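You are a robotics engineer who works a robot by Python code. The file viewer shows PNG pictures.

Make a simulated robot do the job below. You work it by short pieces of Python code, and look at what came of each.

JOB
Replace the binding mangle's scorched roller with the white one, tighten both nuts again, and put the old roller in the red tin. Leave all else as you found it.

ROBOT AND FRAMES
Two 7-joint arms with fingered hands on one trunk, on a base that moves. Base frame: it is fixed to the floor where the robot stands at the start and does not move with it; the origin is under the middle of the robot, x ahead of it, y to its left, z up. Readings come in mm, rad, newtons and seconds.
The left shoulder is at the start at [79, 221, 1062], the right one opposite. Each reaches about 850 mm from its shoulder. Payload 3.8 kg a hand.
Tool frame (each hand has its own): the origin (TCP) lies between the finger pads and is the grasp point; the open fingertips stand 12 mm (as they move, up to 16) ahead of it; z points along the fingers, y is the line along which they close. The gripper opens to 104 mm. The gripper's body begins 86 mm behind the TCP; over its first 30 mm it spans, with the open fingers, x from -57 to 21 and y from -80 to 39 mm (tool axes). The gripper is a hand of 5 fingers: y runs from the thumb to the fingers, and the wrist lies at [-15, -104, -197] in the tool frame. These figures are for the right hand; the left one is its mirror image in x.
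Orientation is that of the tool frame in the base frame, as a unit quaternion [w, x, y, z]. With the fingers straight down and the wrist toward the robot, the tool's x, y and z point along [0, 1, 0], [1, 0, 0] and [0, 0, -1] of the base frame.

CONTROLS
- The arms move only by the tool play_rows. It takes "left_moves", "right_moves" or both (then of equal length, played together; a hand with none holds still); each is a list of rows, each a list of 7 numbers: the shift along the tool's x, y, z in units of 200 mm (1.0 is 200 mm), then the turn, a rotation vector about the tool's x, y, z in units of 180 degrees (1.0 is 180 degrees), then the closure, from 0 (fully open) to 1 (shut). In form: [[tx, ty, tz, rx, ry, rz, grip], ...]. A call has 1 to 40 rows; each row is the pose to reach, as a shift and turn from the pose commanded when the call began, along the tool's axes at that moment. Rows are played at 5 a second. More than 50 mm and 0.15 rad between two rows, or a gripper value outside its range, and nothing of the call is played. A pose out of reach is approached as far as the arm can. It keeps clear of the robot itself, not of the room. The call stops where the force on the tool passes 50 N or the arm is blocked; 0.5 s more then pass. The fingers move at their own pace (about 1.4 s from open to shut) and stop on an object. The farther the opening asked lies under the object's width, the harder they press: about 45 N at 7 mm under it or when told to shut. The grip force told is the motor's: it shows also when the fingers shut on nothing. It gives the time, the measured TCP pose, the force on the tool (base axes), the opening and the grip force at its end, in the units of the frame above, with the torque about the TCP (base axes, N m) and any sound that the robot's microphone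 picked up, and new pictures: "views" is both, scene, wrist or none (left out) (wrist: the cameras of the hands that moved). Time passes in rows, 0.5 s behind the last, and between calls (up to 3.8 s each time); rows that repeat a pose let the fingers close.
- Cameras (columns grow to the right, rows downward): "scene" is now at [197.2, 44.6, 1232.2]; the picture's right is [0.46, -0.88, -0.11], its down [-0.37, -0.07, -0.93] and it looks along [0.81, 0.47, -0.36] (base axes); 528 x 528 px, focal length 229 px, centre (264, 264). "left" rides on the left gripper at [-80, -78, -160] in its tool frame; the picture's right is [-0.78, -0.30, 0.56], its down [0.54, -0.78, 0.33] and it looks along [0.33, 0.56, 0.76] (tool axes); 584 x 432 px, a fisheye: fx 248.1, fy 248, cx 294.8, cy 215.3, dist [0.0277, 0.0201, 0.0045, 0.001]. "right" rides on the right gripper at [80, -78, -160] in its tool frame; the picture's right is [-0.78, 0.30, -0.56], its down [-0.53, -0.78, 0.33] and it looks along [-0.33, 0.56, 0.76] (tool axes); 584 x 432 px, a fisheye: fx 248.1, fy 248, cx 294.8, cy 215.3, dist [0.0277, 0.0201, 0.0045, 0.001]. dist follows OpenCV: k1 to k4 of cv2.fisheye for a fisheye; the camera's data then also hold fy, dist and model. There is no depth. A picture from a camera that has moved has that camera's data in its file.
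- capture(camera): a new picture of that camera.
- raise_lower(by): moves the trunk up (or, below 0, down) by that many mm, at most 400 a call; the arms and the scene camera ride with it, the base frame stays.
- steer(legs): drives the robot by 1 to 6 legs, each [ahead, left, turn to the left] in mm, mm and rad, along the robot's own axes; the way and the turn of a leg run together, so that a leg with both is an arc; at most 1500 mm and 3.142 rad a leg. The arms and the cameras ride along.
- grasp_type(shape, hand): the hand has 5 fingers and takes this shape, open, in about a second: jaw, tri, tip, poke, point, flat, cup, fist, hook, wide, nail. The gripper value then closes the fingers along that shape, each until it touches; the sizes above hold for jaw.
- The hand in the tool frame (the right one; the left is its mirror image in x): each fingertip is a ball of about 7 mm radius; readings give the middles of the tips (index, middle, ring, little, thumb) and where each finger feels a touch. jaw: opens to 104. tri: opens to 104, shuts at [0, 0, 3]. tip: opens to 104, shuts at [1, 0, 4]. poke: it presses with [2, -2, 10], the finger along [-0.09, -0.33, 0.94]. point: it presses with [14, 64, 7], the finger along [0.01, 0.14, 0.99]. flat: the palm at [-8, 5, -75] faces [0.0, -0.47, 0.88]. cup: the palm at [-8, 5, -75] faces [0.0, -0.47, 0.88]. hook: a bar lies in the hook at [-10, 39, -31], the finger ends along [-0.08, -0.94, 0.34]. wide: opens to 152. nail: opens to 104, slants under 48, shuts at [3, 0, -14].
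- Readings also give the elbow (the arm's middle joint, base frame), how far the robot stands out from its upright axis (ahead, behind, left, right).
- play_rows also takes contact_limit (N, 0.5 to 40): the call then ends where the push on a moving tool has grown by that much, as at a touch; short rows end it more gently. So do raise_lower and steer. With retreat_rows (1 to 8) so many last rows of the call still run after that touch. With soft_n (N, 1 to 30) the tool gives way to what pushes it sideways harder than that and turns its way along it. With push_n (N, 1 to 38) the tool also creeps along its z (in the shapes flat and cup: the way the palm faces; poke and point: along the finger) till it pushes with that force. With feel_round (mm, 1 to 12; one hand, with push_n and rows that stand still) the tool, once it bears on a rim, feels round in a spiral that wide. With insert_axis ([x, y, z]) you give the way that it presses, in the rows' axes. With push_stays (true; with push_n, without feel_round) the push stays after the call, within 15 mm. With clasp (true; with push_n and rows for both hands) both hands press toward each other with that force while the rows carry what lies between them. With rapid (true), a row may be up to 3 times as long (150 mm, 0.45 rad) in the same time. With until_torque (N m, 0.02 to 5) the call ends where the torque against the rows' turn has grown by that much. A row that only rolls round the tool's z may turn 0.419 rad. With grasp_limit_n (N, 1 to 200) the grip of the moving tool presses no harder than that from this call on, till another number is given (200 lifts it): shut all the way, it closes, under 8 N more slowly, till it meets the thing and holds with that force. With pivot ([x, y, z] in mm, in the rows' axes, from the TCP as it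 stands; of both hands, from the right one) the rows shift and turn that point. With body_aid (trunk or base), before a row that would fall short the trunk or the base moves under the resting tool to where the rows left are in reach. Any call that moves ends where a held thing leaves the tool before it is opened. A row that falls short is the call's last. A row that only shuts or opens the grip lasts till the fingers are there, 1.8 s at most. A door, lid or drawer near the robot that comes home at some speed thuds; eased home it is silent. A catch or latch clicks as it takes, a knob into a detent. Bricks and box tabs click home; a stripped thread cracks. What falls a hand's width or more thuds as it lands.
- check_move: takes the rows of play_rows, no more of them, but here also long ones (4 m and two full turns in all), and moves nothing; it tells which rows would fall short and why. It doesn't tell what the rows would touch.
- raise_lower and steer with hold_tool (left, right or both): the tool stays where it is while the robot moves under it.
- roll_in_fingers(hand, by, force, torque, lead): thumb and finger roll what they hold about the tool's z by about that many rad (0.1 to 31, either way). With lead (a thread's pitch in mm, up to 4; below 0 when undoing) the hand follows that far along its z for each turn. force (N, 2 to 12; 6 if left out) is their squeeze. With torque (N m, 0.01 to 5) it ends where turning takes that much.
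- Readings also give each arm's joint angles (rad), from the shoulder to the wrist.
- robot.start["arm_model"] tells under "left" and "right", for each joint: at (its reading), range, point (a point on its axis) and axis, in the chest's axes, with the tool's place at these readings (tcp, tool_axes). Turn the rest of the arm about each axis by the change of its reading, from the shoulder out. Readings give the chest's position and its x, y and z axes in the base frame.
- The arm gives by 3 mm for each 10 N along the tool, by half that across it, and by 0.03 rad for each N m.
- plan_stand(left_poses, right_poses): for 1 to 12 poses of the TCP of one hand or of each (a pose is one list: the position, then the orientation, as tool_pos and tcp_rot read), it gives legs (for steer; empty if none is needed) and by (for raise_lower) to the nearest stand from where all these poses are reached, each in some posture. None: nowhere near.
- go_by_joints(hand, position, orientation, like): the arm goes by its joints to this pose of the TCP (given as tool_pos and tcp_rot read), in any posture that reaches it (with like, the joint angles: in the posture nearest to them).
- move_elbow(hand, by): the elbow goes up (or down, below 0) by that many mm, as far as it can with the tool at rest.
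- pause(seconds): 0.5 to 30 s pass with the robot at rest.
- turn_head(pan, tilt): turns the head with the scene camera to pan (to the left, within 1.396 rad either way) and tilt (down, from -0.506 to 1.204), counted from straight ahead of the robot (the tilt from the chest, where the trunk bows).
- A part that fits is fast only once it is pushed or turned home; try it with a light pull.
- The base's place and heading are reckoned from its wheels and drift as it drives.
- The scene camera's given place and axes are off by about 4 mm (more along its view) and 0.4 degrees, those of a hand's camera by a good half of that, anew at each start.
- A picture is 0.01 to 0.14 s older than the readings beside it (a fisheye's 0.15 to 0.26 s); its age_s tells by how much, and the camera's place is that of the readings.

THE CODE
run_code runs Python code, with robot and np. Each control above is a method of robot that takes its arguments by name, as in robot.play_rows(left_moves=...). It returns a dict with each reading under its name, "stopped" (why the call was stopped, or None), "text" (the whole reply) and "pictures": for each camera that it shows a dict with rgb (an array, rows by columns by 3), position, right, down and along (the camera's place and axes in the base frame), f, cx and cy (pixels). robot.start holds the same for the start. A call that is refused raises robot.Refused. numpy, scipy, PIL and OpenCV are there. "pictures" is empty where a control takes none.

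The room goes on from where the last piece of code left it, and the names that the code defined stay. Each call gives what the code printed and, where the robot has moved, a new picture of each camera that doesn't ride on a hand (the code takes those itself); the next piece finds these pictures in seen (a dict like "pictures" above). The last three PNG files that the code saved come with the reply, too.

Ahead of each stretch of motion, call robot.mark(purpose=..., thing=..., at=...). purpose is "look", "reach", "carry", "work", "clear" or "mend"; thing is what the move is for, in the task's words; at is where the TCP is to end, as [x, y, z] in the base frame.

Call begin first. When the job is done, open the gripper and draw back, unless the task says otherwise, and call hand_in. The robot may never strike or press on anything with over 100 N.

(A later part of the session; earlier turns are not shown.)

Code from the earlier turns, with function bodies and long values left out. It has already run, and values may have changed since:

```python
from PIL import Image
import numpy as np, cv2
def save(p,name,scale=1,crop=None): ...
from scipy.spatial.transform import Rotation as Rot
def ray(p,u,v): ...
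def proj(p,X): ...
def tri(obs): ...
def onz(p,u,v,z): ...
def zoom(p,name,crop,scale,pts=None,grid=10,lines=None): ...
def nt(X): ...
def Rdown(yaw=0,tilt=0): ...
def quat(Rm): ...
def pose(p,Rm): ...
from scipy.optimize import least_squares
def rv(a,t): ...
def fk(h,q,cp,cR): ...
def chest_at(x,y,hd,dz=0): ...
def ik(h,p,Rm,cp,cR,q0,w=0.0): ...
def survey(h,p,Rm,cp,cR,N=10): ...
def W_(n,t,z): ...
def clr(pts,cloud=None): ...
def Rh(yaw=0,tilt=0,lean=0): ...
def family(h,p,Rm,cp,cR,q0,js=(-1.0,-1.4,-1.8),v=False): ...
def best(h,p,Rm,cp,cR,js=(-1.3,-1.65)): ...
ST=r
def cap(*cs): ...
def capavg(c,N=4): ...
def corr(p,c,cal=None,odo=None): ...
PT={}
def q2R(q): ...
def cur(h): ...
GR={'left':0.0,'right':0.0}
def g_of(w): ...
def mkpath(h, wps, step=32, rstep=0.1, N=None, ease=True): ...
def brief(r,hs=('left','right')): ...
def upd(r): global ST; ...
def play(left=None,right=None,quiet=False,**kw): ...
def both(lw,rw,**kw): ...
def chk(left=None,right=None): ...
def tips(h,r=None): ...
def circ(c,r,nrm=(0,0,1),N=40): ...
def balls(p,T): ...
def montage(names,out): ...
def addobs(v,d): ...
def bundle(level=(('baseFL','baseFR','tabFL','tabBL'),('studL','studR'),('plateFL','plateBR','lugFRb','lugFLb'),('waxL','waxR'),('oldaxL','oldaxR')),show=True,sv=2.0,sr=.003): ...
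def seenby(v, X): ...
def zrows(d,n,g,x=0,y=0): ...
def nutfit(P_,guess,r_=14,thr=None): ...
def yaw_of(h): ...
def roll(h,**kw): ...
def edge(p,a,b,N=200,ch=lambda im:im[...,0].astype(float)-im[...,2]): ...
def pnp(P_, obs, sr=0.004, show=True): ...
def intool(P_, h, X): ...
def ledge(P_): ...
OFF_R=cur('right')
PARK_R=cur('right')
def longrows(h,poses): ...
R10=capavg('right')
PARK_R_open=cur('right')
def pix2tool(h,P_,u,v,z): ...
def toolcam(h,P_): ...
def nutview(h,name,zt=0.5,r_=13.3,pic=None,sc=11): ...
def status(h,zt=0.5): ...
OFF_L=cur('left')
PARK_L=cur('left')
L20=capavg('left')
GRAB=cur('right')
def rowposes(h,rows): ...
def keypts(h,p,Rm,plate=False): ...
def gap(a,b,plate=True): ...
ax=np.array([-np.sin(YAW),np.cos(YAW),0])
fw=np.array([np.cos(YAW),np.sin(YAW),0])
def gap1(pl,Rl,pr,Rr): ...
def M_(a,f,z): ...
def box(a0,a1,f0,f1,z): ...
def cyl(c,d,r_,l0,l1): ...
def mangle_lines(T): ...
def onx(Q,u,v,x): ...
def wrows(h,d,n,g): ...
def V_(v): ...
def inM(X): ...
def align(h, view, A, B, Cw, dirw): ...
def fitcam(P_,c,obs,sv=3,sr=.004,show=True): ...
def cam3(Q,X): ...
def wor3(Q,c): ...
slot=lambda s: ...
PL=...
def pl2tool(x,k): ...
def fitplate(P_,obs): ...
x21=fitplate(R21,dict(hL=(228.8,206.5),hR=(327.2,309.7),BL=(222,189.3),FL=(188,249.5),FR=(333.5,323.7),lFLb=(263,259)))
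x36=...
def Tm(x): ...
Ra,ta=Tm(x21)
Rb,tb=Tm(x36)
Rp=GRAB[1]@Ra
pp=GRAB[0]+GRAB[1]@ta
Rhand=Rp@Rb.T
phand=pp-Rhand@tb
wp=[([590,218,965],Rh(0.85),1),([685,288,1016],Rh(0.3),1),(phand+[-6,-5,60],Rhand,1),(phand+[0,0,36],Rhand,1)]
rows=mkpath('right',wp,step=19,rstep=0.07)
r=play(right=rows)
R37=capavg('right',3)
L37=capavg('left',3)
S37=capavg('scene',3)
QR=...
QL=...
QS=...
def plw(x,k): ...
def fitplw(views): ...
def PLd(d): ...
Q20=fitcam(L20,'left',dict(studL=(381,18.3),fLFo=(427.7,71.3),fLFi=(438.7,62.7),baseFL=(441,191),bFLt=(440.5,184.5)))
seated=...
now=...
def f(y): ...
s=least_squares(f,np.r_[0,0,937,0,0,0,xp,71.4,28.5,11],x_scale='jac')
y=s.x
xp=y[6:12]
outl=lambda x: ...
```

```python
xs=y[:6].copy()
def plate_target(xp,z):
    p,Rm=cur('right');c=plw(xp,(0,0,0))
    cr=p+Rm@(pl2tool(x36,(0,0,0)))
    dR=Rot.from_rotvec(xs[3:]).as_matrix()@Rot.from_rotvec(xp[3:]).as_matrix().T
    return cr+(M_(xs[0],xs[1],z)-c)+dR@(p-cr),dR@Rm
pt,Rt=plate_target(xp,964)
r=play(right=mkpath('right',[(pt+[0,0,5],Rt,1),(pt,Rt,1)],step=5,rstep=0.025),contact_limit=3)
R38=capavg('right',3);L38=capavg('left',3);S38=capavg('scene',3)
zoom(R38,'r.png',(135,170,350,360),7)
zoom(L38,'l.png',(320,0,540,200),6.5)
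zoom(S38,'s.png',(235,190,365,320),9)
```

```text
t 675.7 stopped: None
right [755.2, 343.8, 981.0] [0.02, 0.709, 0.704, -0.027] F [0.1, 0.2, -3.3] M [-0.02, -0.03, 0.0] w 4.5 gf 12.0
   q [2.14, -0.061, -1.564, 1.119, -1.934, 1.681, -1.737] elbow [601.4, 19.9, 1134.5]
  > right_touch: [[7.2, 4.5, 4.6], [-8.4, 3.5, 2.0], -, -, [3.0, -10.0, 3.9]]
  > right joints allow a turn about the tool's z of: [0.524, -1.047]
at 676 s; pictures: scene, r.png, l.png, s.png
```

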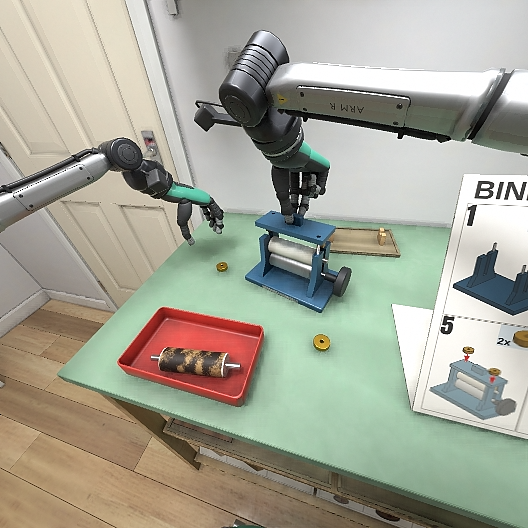

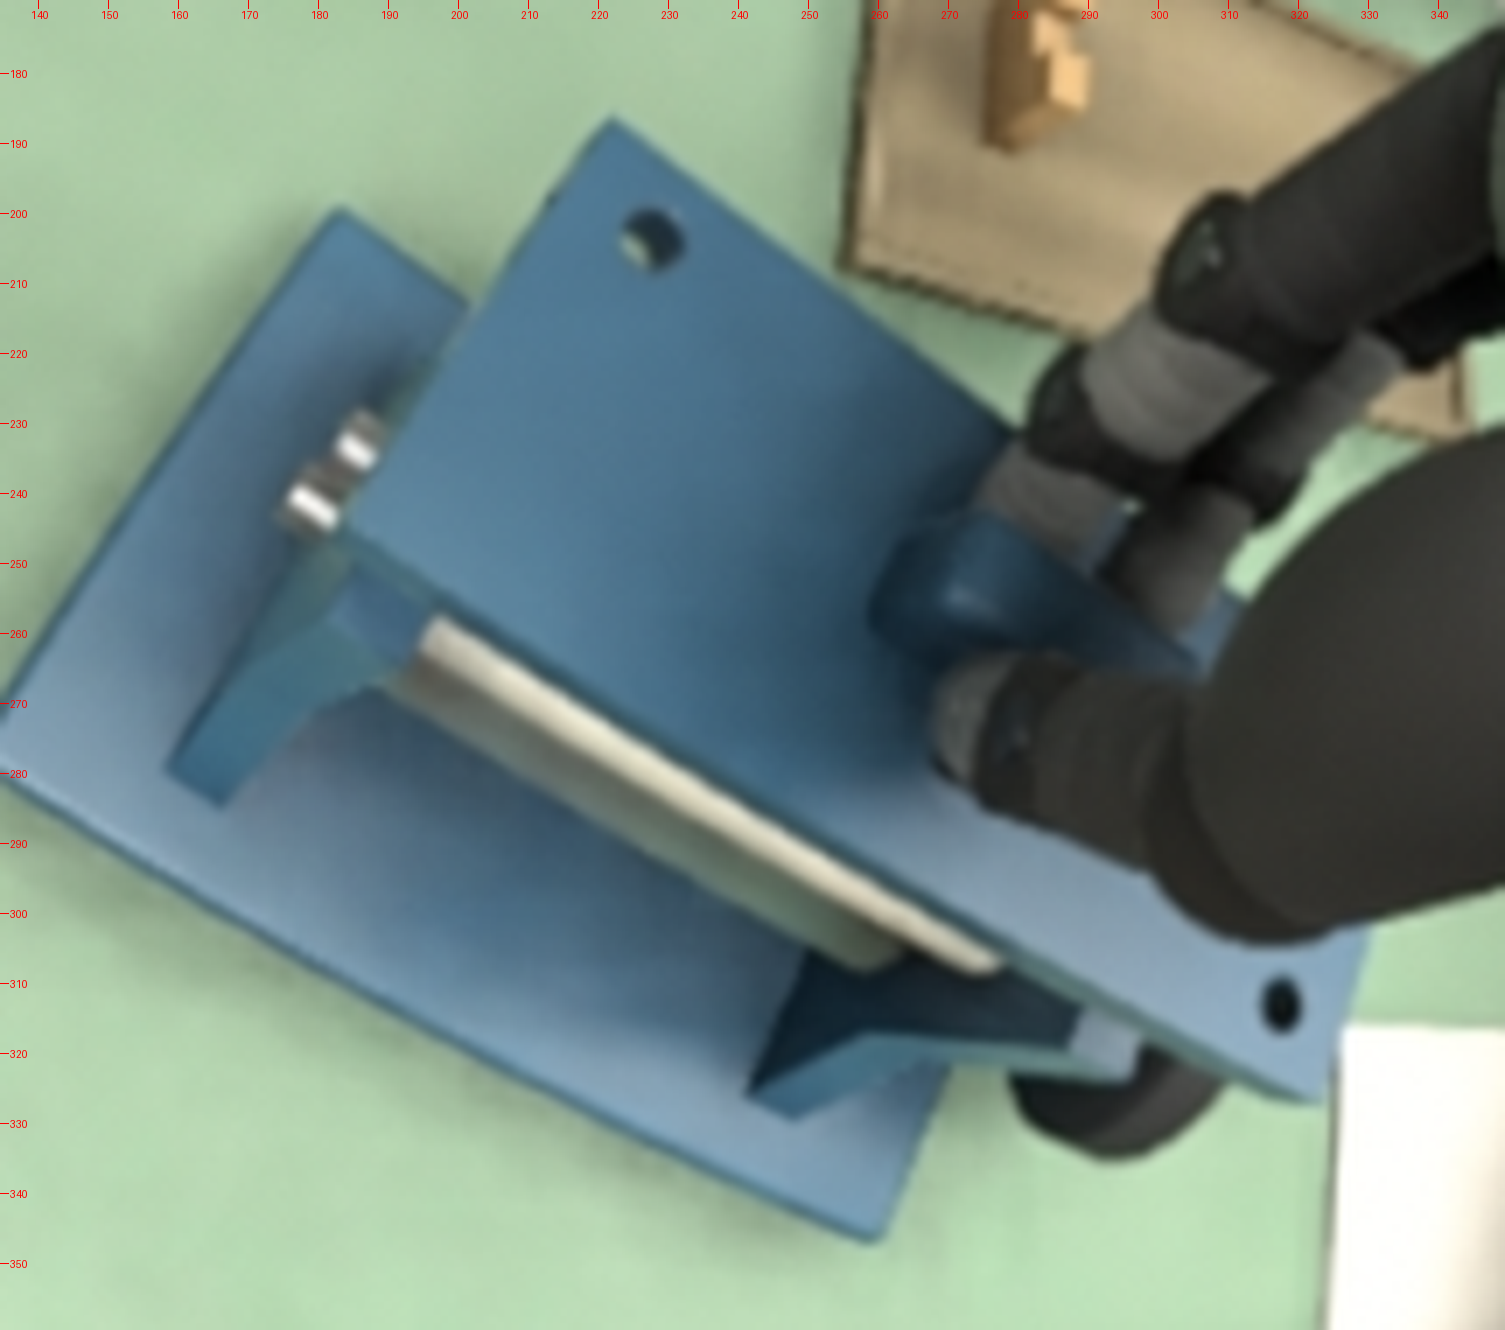

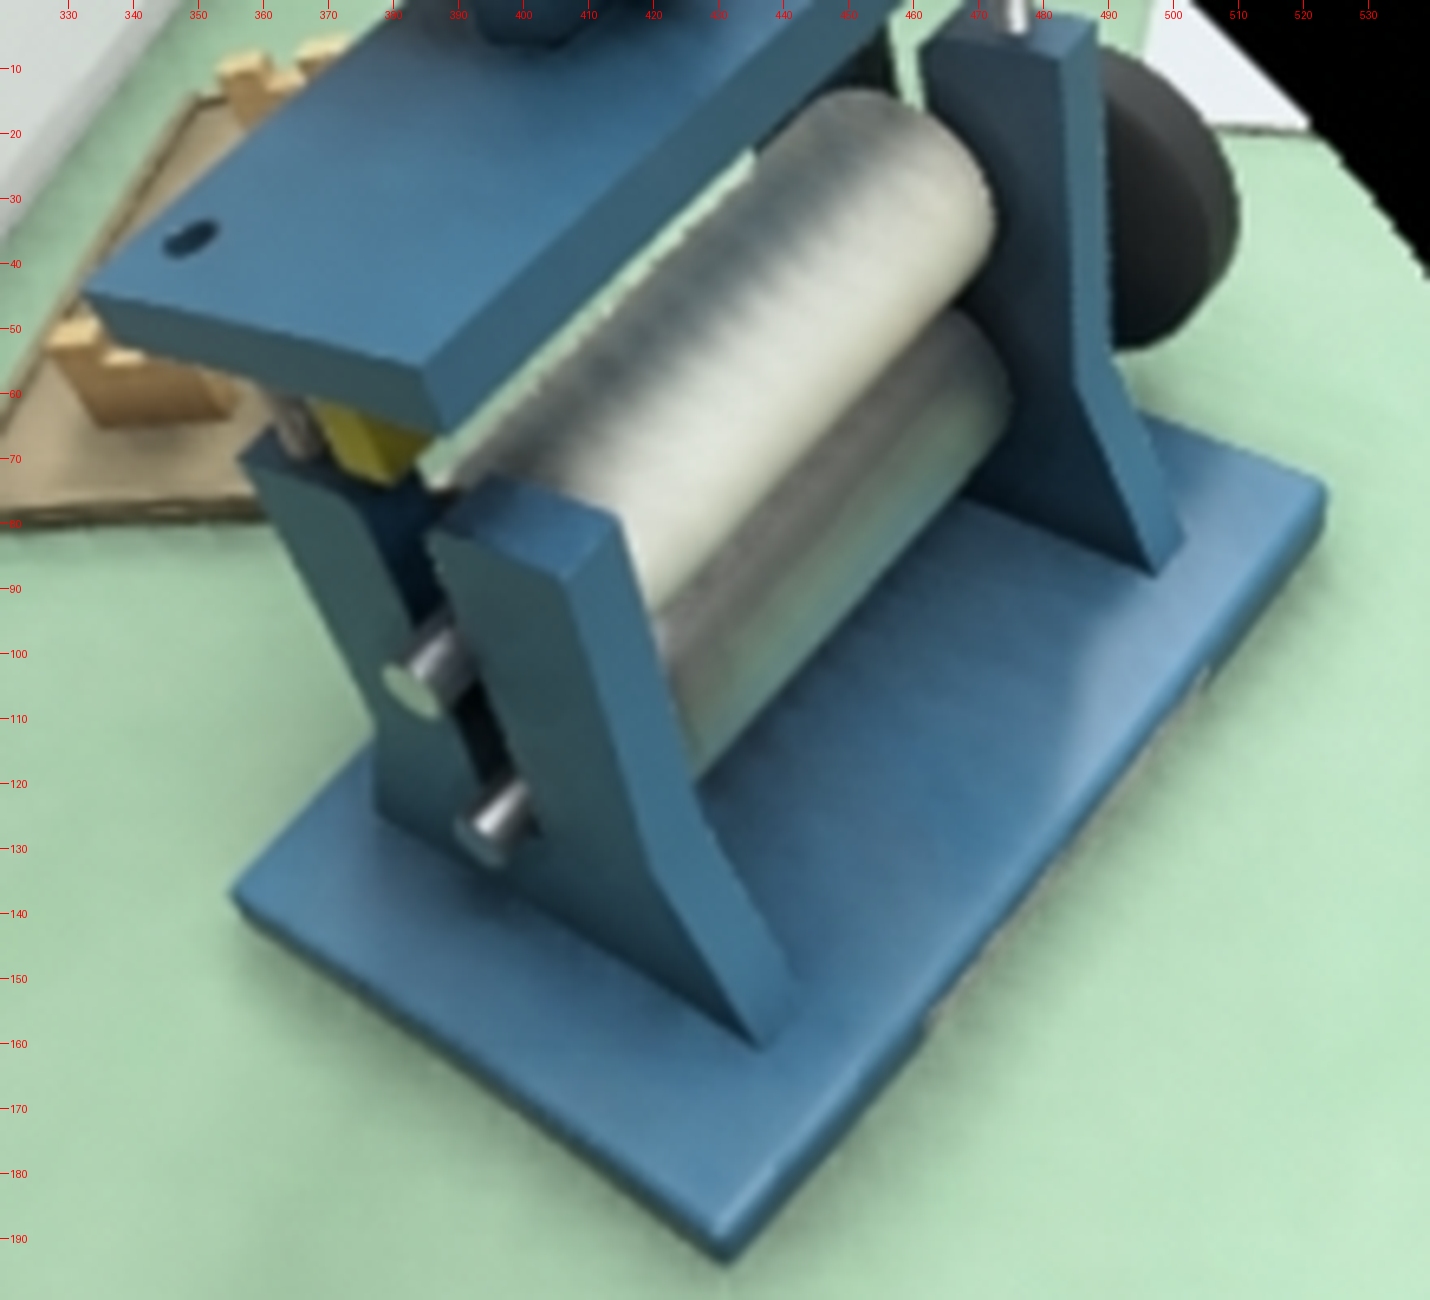

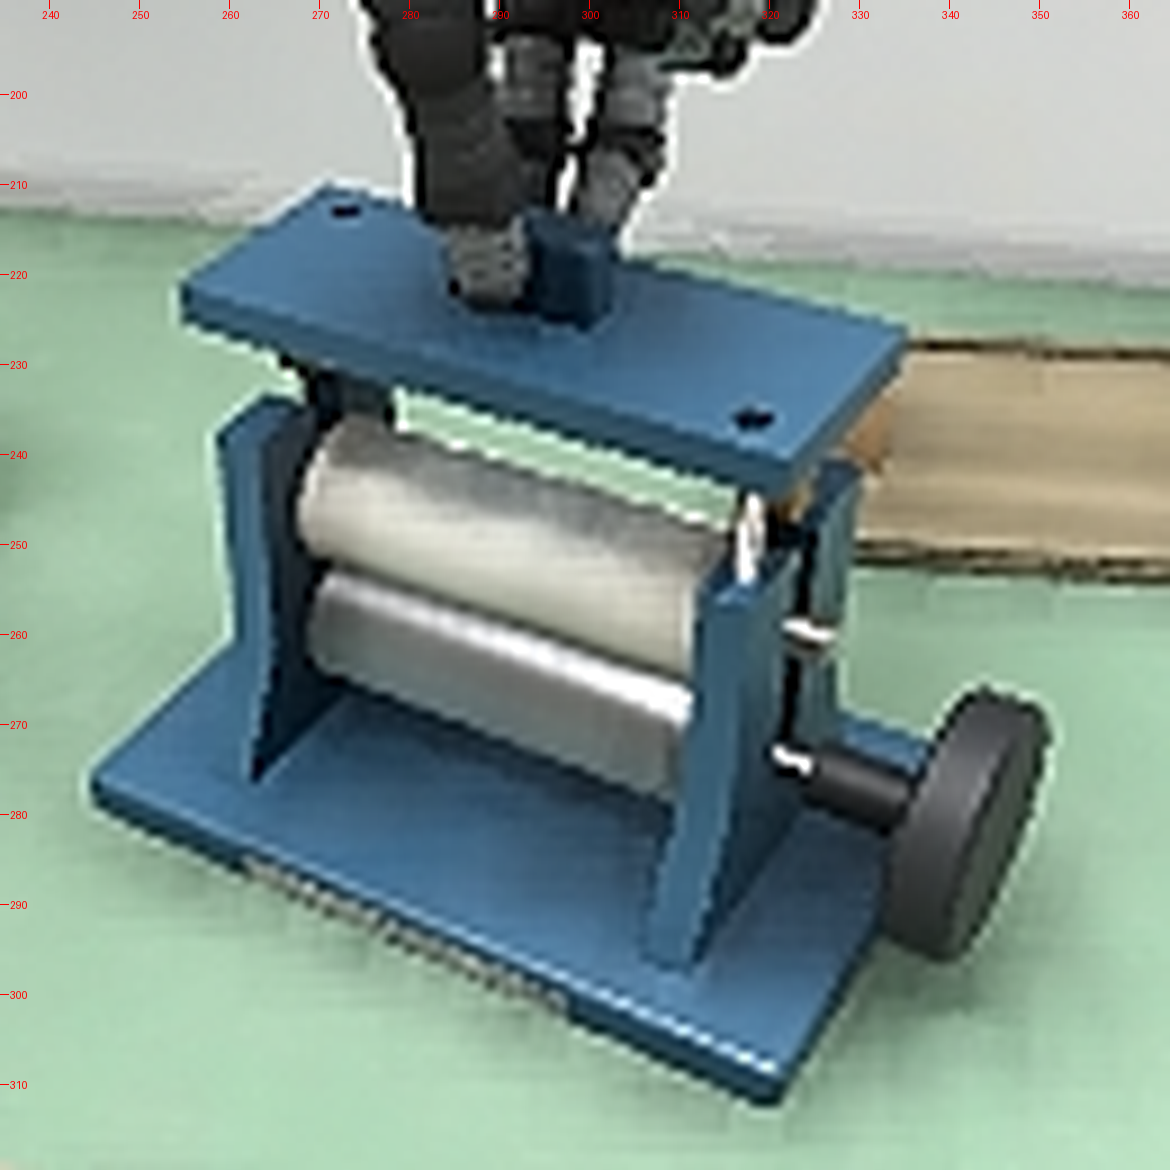

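```python
QR=fitcam(R38,'right',dict(fLFo=(182,258.5),fLFi=(193,265.3),fRFi=(287,319.5),fRFo=(296.3,324),bFRt=(260,347.3),bBLt=(183,198.7)))
QL=fitcam(L38,'left',dict(fLFo=(406,88.3),fLFi=(414.8,78.8),fRFi=(482.7,8.7),fRFo=(487.3,2.8),bFLt=(430.7,188.3),baseFL=(431.2,194.3),bFRt=(523.7,74.3),fLBo=(356,69.8),bBLt=(354.7,136.3)))
QS=fitcam(S38,'scene',dict(fLFo=(258.5,238),fRFo=(316,256),baseFL=(244.5,279),baseFR=(320,312.7),fRBo=(330.5,242)),sv=1.5,sr=.003)
xp=fitplw([(QR,1,dict(hL=(227.7,203.8),hR=(317.6,313),BL=(222,186),FL=(184,244.5),FR=(323.2,327.2))),(QL,1,dict(BL=(332,44),FL=(384.3,56),FLb=(388,67.3),BLb=(337,52),hL=(348.8,36.2))),(QS,1,dict(hL=(273,212.9),hR=(318.2,236),FL=(254.3,221.5),BL=(270.5,209.7),BR=(335.5,226),FR=(322.7,241.3)))])
print(xs.round(3))
```

```text
right [-2.  -2.1 -0.5] [-0.0027  0.0078 -0.0006] res 0.71
left [-1.3  0.9 -0.6] [0.0047 0.0004 0.0028] res 0.72
scene [0.8 0.5 0.2] [0.0013 0.0003 0.0007] res 1.0
a,f,z [  0.7   0.2 961.9] rot [ 0.003  0.    -0.001] res [0.9 0.2 0.1 0.4 0.7 0.  0.5 0.1 0.  0.1 0.4 0.  0.  0.3 0.8 0.2 0.  0.7
 0.4 0.2 0.8 0.2 0.6 0.4 0.5 0.2 0.4 0.1 0.6 0.2 1.1 0.2]
holes (bottom) [ 60.8  19.1 951. ] [-59.2 -18.8 950.7] tongues [ 60.8   0.2 932.1] [-59.2   0.1 931.7]
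[ -0.117  -0.028 934.903   0.008   0.003   0.003]
at 676 s; pictures: none, as the robot has not moved
```

```python
z0=cur('right')[0][2];Rm=cur('right')[1]
rows=[[*map(float,Rm.T@(-0.8*ax-0.3*fw+np.array([0,0,-d]))/200),0,0,0,1.0] for d in (0.3,2,4,6.5,9,12,15,18,21,24,26,28,30)]
r=play(right=rows,contact_limit=4.5)
print('down',z0-cur('right')[0][2])
R39=capavg('right',2);L39=capavg('left',2);S39=capavg('scene',2)
zoom(R39,'r.png',(135,170,350,360),6)
zoom(L39,'l.png',(320,0,540,200),6)
zoom(S39,'s.png',(235,190,365,320),8)
```

```text
t 678.8 stopped: stopped in row 13 (right hand): the force on the tool changed by as much as was asked; the commanded pose now lies on the row's line, as far along as the tool got
right [752.8, 341.8, 955.7] [0.02, 0.709, 0.704, -0.026] F [0.3, 0.1, -1.5] M [-0.01, -0.05, 0.05] w 4.5 gf 11.9
   q [2.105, -0.04, -1.592, 1.171, -1.953, 1.656, -1.691] elbow [603.7, 16.3, 1121.6]
  > right_touch: [[8.8, 4.6, 5.2], [-7.1, 2.8, 1.7], -, -, [2.4, -10.0, 4.0]]
  > right joints allow a turn about the tool's z of: [0.524, -1.222]
  > stopped in row 13 (right hand): the force on the tool changed by as much as was asked; the commanded pose now lies on the row's line, as far along as the tool got
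down 25.299999999999955
at 679 s; pictures: scene, r.png, l.png, s.png
```

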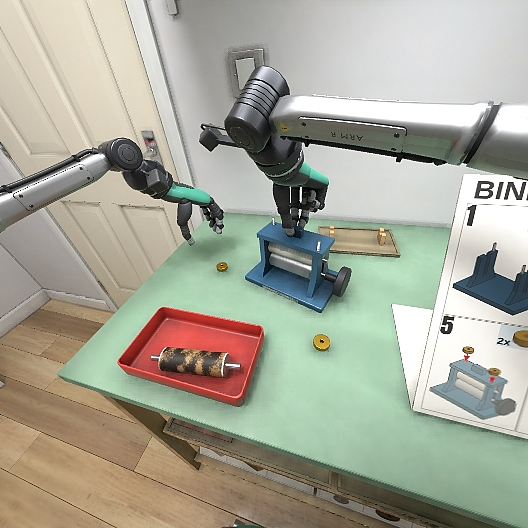

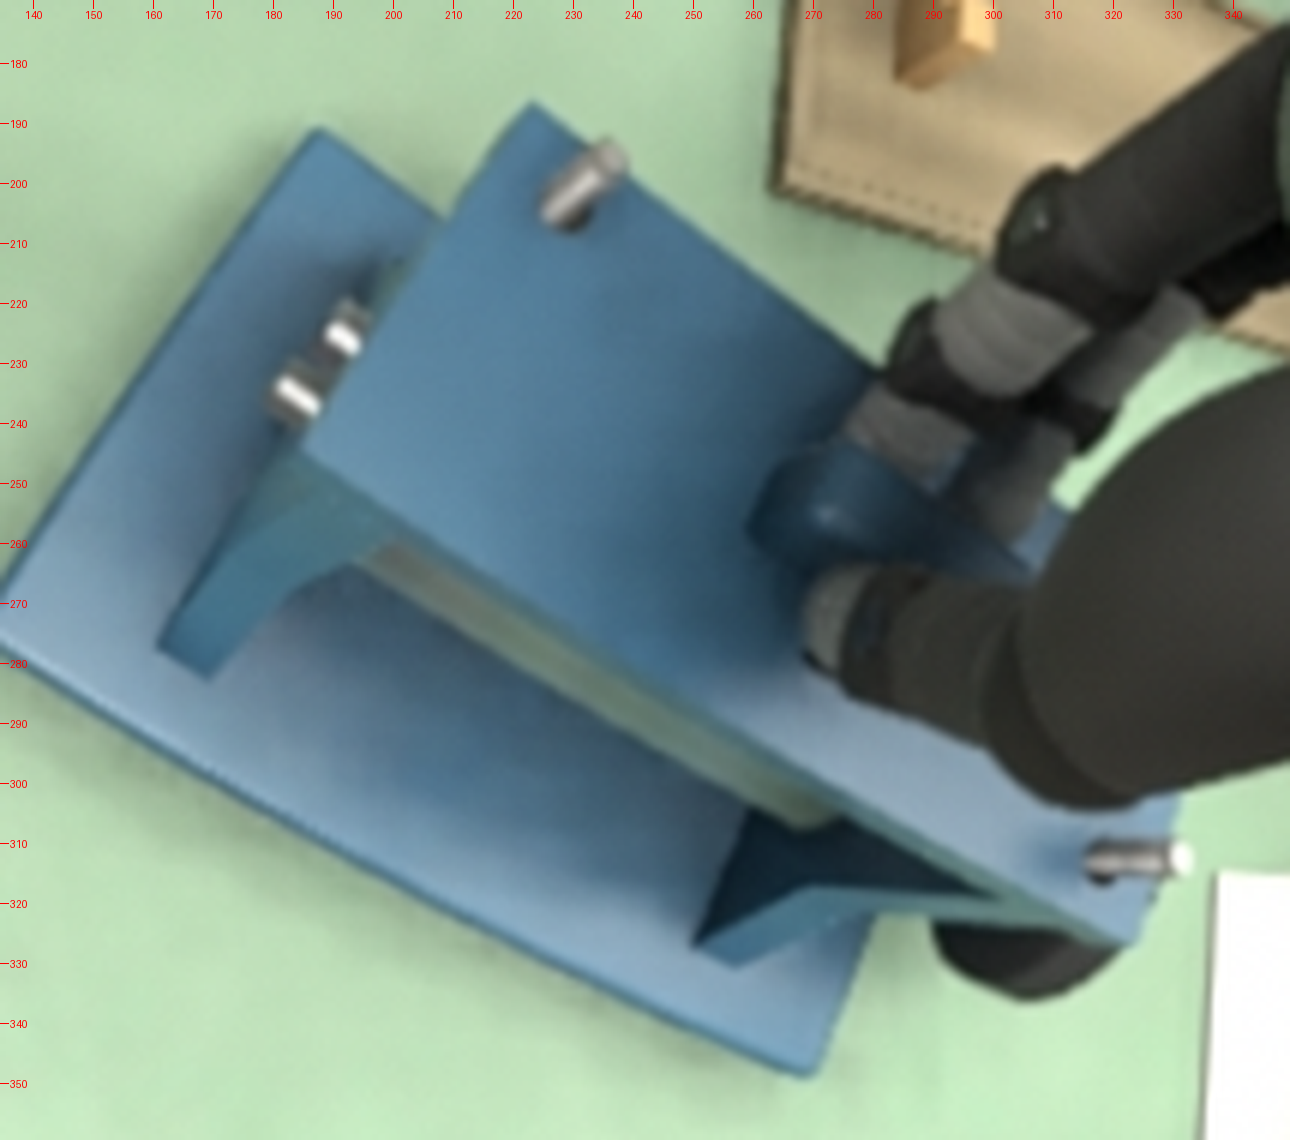

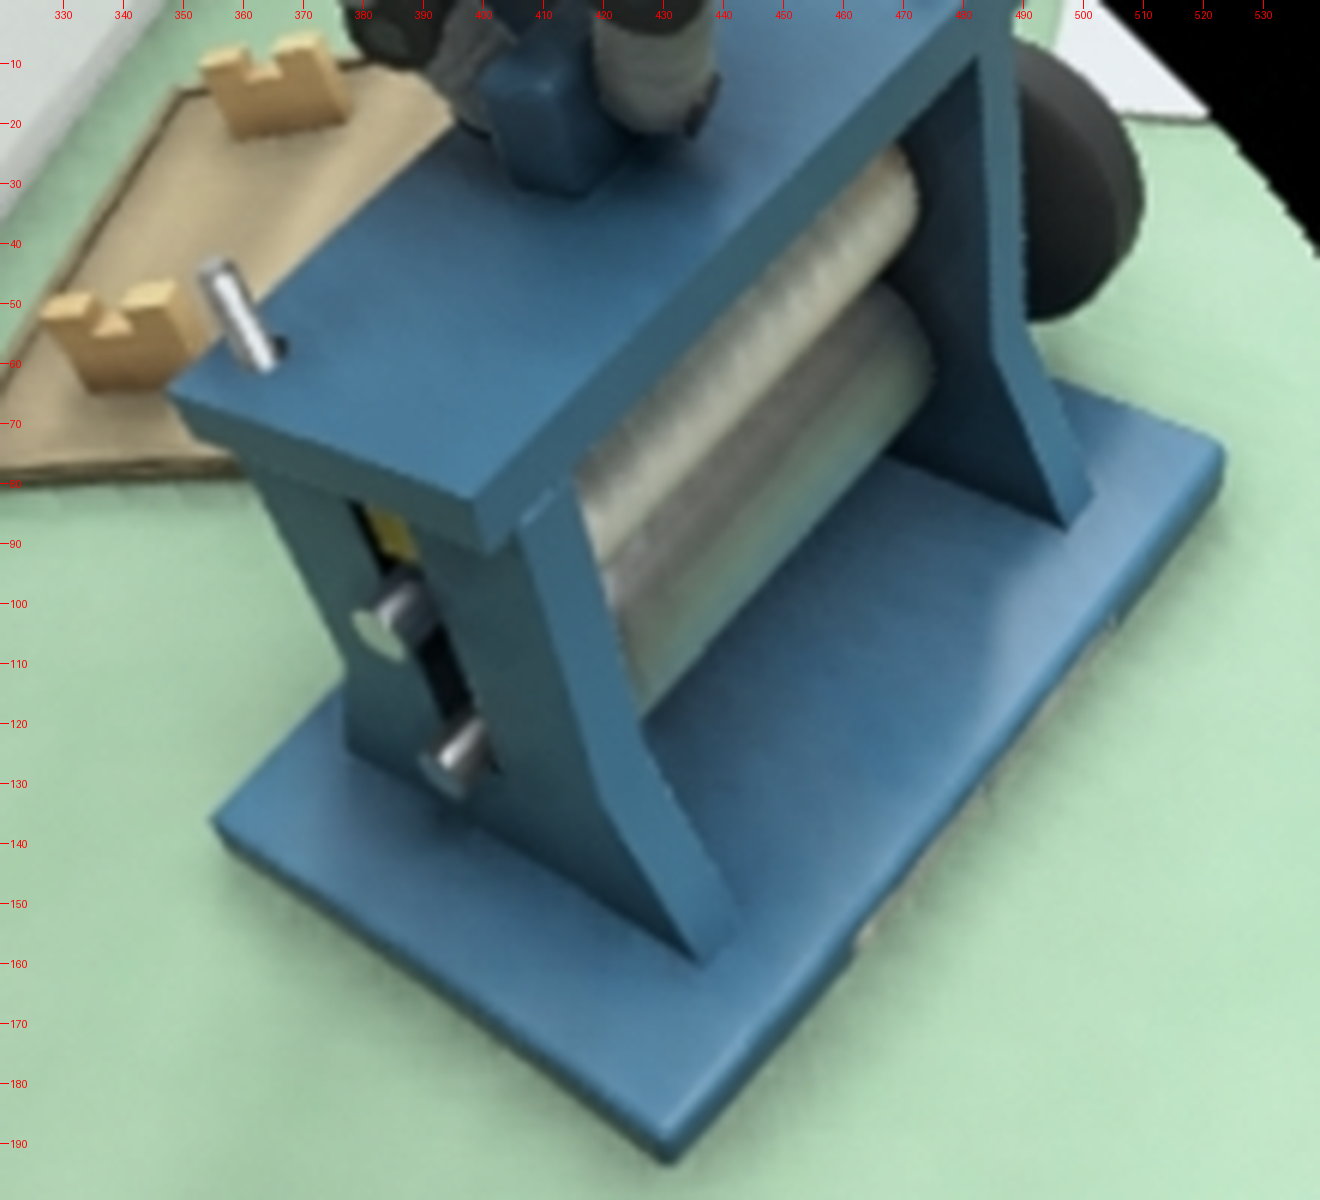

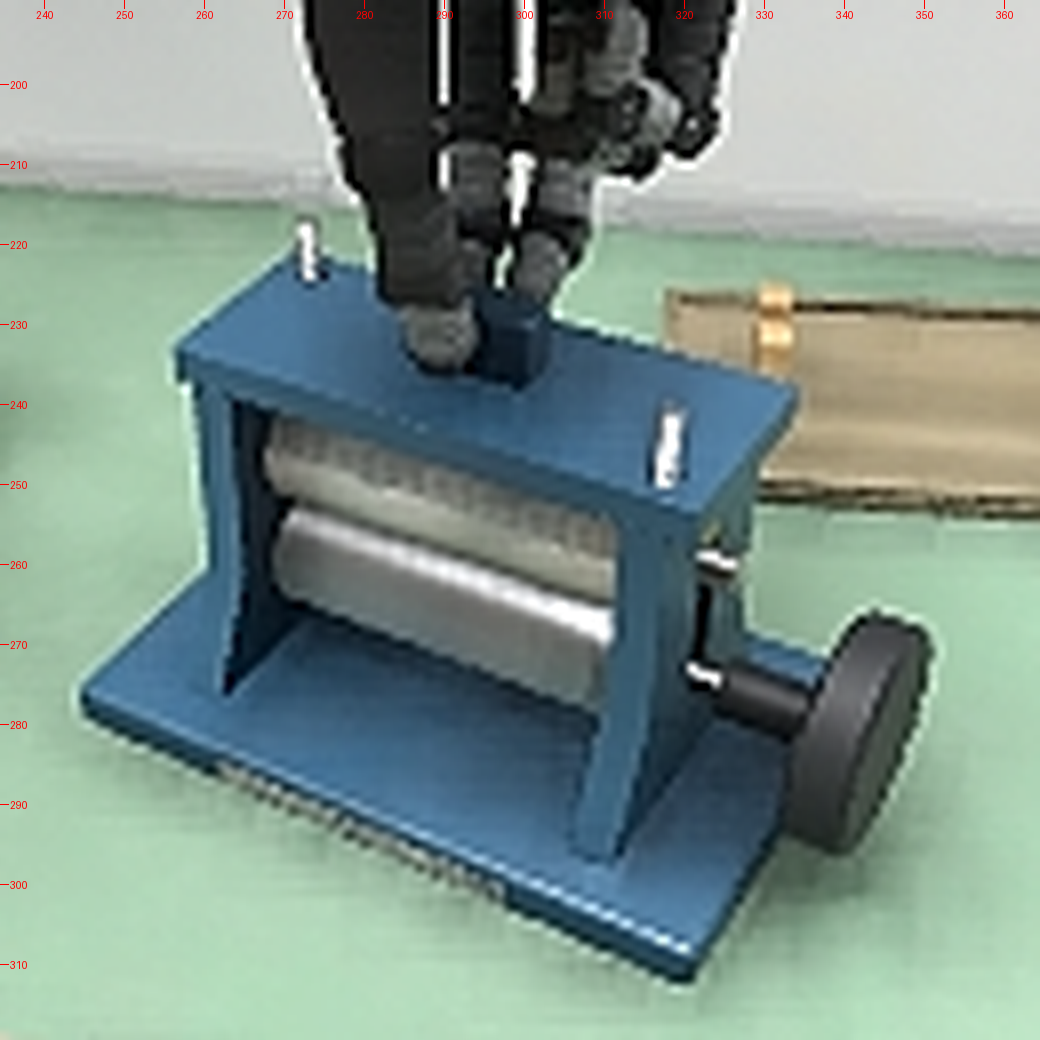

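```python
robot.mark(purpose="clear",thing="top plate",at=[745,335,995])
g=g_of(40)
r=play(right=[[0,0,0,0,0,0,g]]*2,quiet=True)
cN=pix2tool('right',R10,293.5,258.5,0.5);NR=PARK_R_open[0]+PARK_R_open[1]@cN;print(cN,NR)
p,Rm=cur('right')
robot.mark(purpose="reach",thing="right nut",at=[float(NR[0]),float(NR[1]),875])
RP=Rh(0.75)
rows=mkpath('right',[(p+[0,0,28],Rm,g),(p+[-18,-14,48],Rh(0.08),g),([655,255,975],Rh(0.55),g),([NR[0],NR[1],905],RP,g),([NR[0],NR[1],878],RP,g)],step=28)
r=play(right=rows)
upd(robot.grasp_type(shape='tip',hand='right'));GR['right']=0.0
R40=capavg('right',3)
Q=corr(R40,'right');zoom(Q,'r.png',(215,215,325,325),10,lines=[circ([NR[0],NR[1],833.3],13.3)],pts=[[NR[0],NR[1],833.3]])
nutview('right','pre.png',0.5,pic=R10,sc=7)
```

```text
[-4.8  0.4  0.5] [623.77993324 224.57387291 833.52441407]
t 684.3 stopped: None
right [622.4, 224.7, 877.4] [0.003, 0.4, 0.917, 0.0] F [-1.5, 0.3, 0.5] M [0.01, 0.02, -0.03] w 39.4 gf 0.0
   q [1.929, 0.642, -1.559, 2.244, -2.079, 1.335, -1.915] elbow [632.5, -175.5, 1068.6]
  > right joints allow a turn about the tool's z of: [5.76, -0.698]
at 686 s; pictures: scene, r.png, pre.png
```

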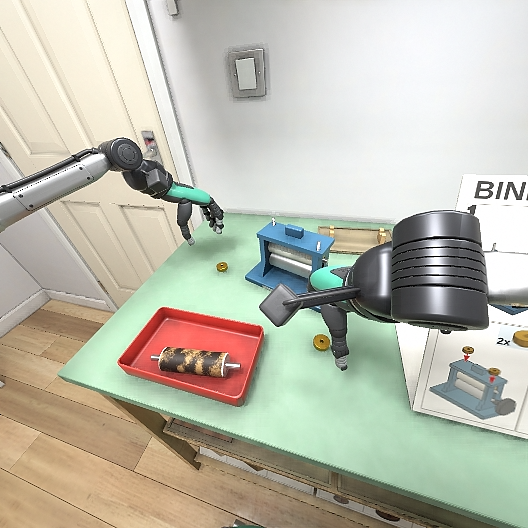

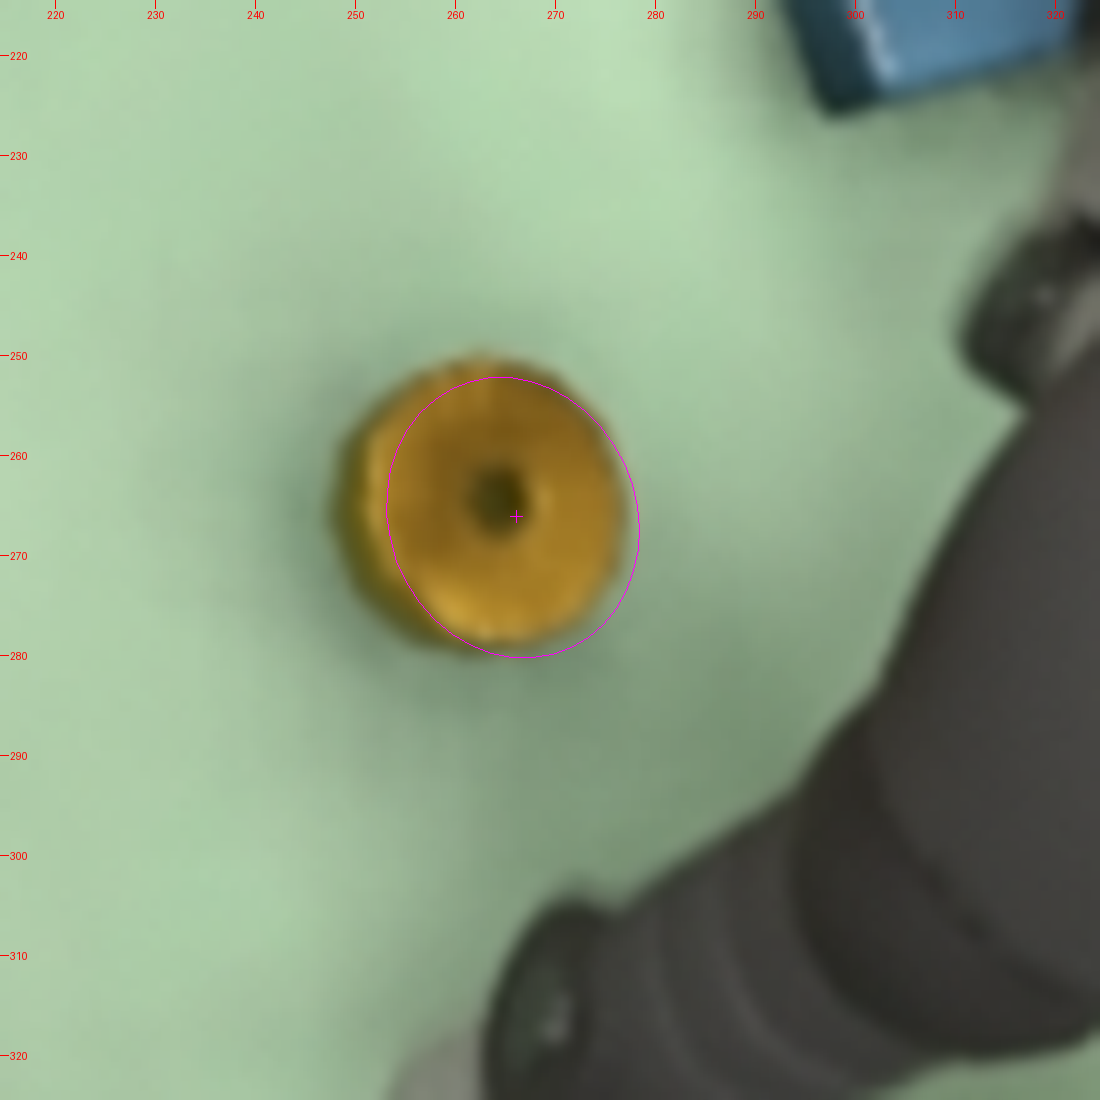

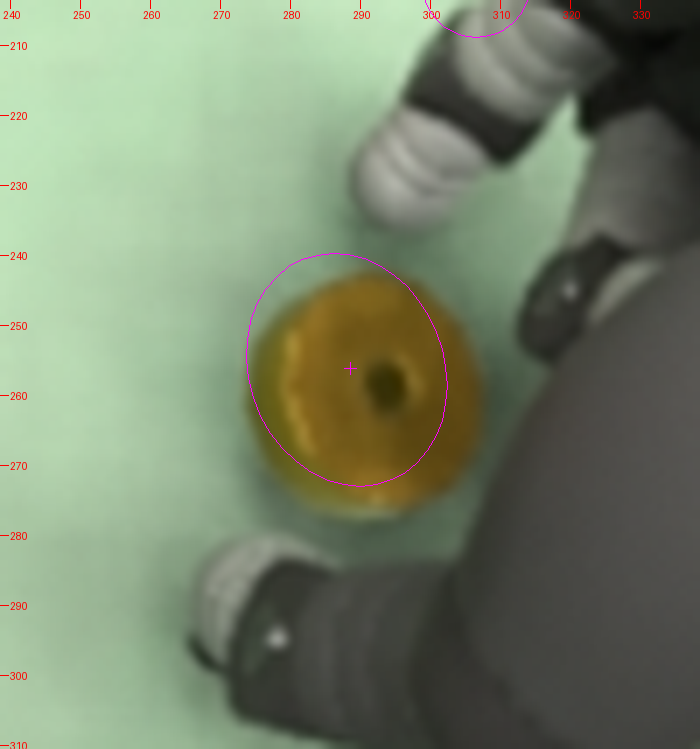

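```python
import inspect
print(ST.keys())
print(GR, NR, PARK_R, PARK_L, OFF_R, OFF_L)
print(cur('right'), cur('left'))
```

```text
dict_keys(['stopped', 'text', 'time', 'left_tool_pos', 'left_tcp_rot', 'left_wrist_force', 'left_moment', 'left_gripper_width', 'left_gripper_force', 'left_shape', 'left_fingertips', 'left_joint angles', 'left_elbow', 'right_tool_pos', 'right_tcp_rot', 'right_wrist_force', 'right_moment', 'right_gripper_width', 'right_gripper_force', 'right_shape', 'right_fingertips', 'right_joint angles', 'right_elbow', 'trunk travel left (down, up)', 'robot x, y, heading', 'stands out', 'chest position', 'chest axes', 'head pan, tilt', 'pictures', "left joints allow a turn about the tool's z of", "right joints allow a turn about the tool's z of", 'right_touch', 'stopped in row 4 (right hand)', 'left_mean force', 'right_mean force', 'fingers rolled', 'strokes', 'stopped in row 8 (right hand)', 'stopped in row 7 (left hand)', 'left_touch', 'stopped in row 9 (left hand)', 'stopped in row 8 (left hand)', 'stopped in row 6 (left hand)', 'stopped in row 13 (right hand)'])
{'left': 0.46153846153846156, 'right': 0.0} [623.77993324 224.57387291 833.52441407] (array([620.2, 227.6, 833.7]), array([[-0.68488808,  0.72864807, -0.00054581],
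       [ 0.72863608,  0.68487209, -0.00629984],
       [-0.00421655, -0.00471238, -0.99998001]])) (array([700.2, 511.8, 832.9]), array([[ 0.09608454,  0.99536326, -0.00444359],
       [ 0.99536326, -0.09610255, -0.00403526],
       [-0.00444359, -0.00403526, -0.99998199]])) (array([728.4, 285.3, 963.5]), array([[-0.79885988,  0.60151682, -0.00063451],
       [ 0.60151682,  0.79885788, -0.00189753],
       [-0.00063451, -0.00189753, -0.999998  ]])) (array([772.5, 399.7, 957.5]), array([[-0.98075324, -0.19510448,  0.00757066],
       [-0.19507247,  0.98077725,  0.00476567],
       [-0.00835493,  0.00319712, -0.99995999]]))
(array([622.7, 224.9, 877.4]), array([[-0.68026912,  0.73294182,  0.00549706],
       [ 0.73294182,  0.6802871 , -0.00239785],
       [-0.00549706,  0.00239785, -0.99998202]])) (array([715.2, 561.8, 900.9]), array([[ 0.29914279,  0.95420763, -0.00118388],
       [ 0.95420763, -0.29914079,  0.00161184],
       [ 0.00118388, -0.00161184, -0.999998  ]]))
at 686 s; pictures: none, as the robot has not moved
```

```python
P=capavg('right',6)
p,Rm=cur('right')
zt=p[2]-833
Q=toolcam('right',P)
t=pix2tool('right',P,264.2,264.5,zt)
print(zt,t, p+Rm@t)
zoom(Q,'z1.png',(224,225,304,305),12,lines=[circ(np.array([t[0],t[1],zt]),13.3)],pts=[t])
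S=capavg('scene');save(S,'s.png') if False else Image.fromarray(S['rgb']).resize((1056,1056),Image.LANCZOS).save('s.png')
Image.fromarray(P['rgb']).resize((1168,864),Image.LANCZOS).save('r.png')
print(ST['right_fingertips'],ST['right_gripper_width'])
```

```text
44.39999999999998 [-0.8  1.3 44.4] [624.44110928 225.09155538 833.00831333]
[[0.5, 57.6, 2.0], [-9.3, -4.0, -43.2], [-24.7, -7.4, -56.2], [-36.4, -8.5, -62.1], [0.0, -59.1, 2.2]] 91.6
at 689 s; pictures: z1.png, s.png, r.png
```

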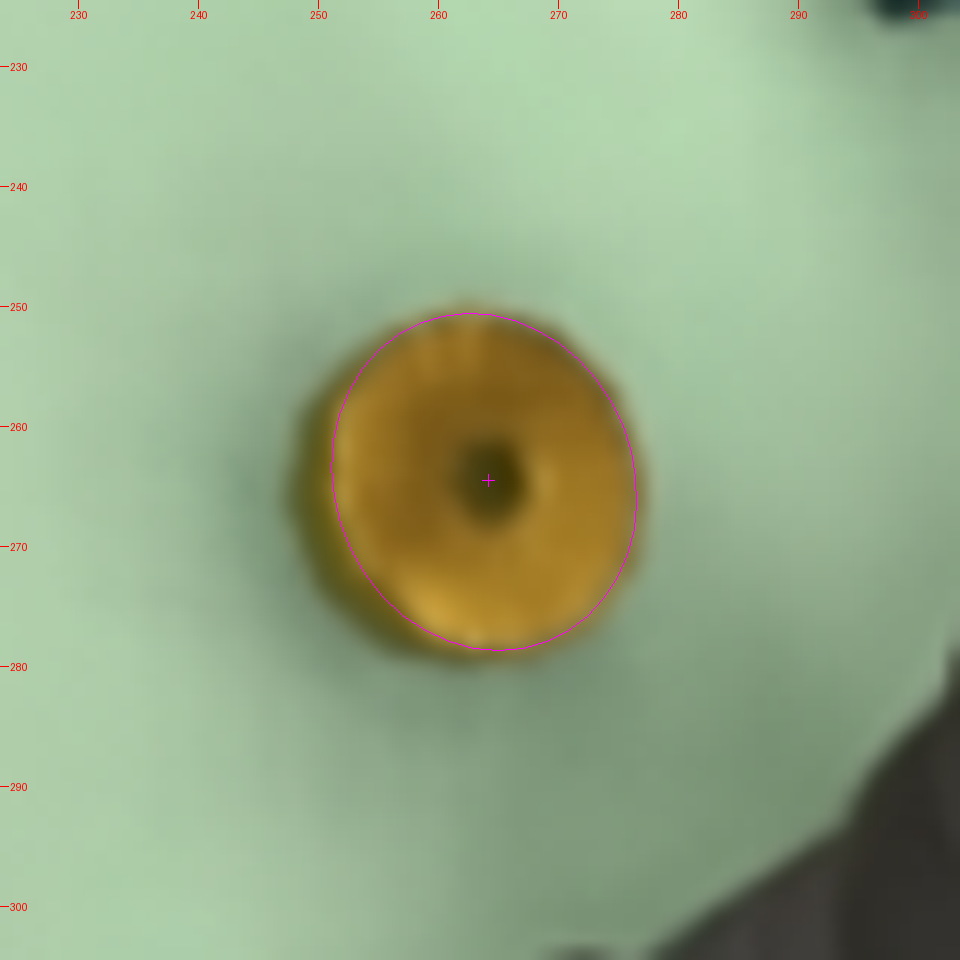

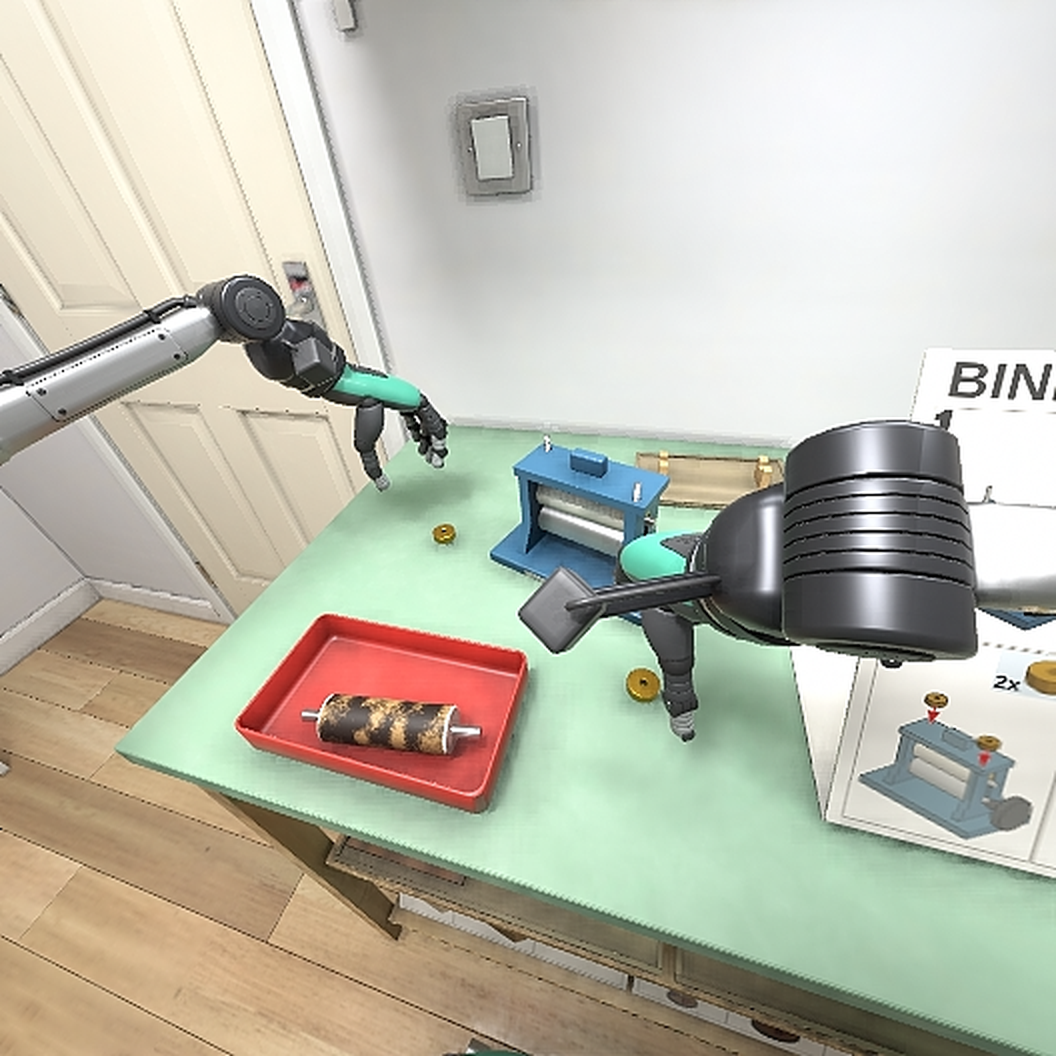

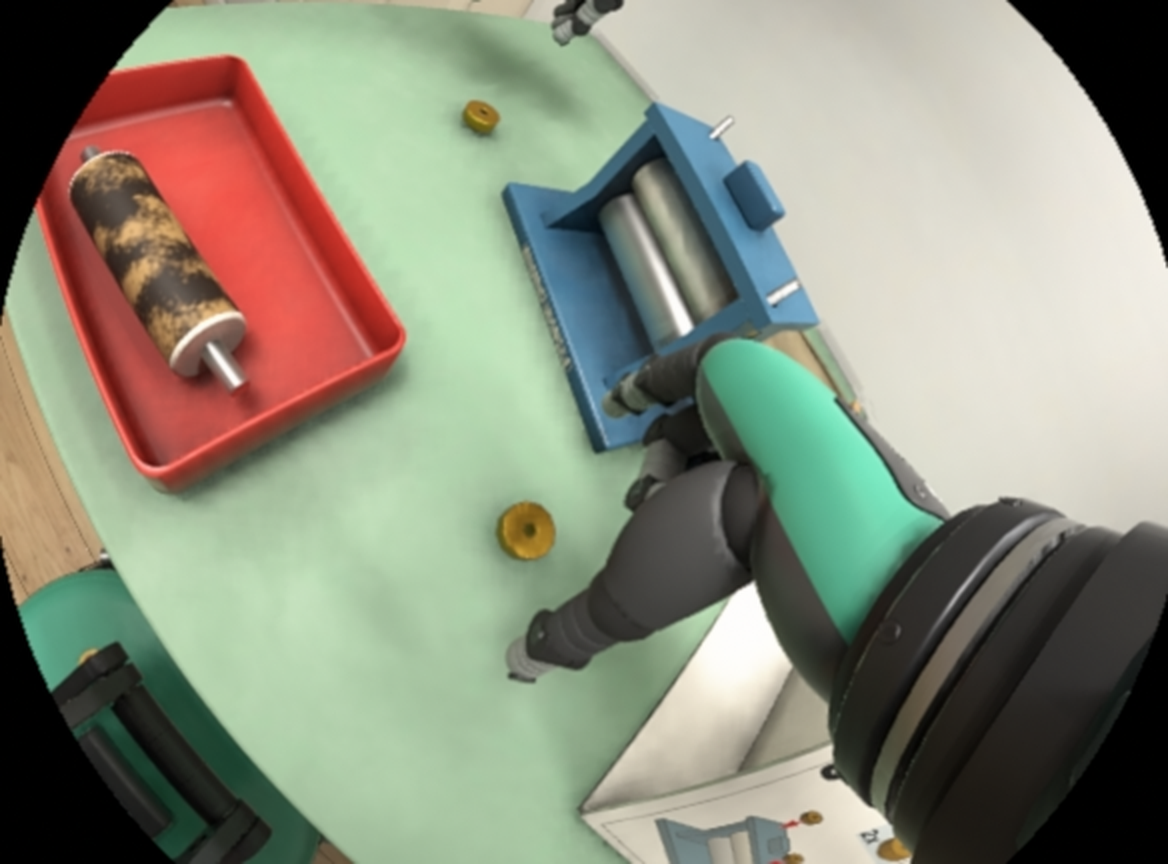

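```python
tgt=p+Rm@t; tgt[2]=836.0
robot.mark(purpose='reach',thing='right nut',at=[float(v) for v in tgt])
rows=mkpath('right',[(tgt+[0,0,14],RP,g_of(46)),(tgt,RP,g_of(44))],step=9)
print(len(rows))
r=play(right=rows,contact_limit=4)
P=nutview('right','n.png',zt=cur('right')[0][2]-833)
print(ST['right_fingertips'])
```

```text
7
t 691.8 stopped: None
right [625.0, 226.1, 837.3] [0.0, 0.401, 0.916, 0.002] F [-0.5, -0.4, -0.1] M [0.0, -0.04, -0.01] w 44.4 gf 0.1
   q [1.854, 0.644, -1.628, 2.239, -2.203, 1.279, -1.885] elbow [636.7, -175.5, 1049.8]
  > right joints allow a turn about the tool's z of: [5.411, -0.698]
[[-0.6, 29.3, 4.1], [-8.2, -3.8, -47.2], [-24.7, -7.4, -56.2], [-36.4, -8.5, -62.1], [0.2, -30.1, 2.9]]
at 692 s; pictures: scene, n.png
```

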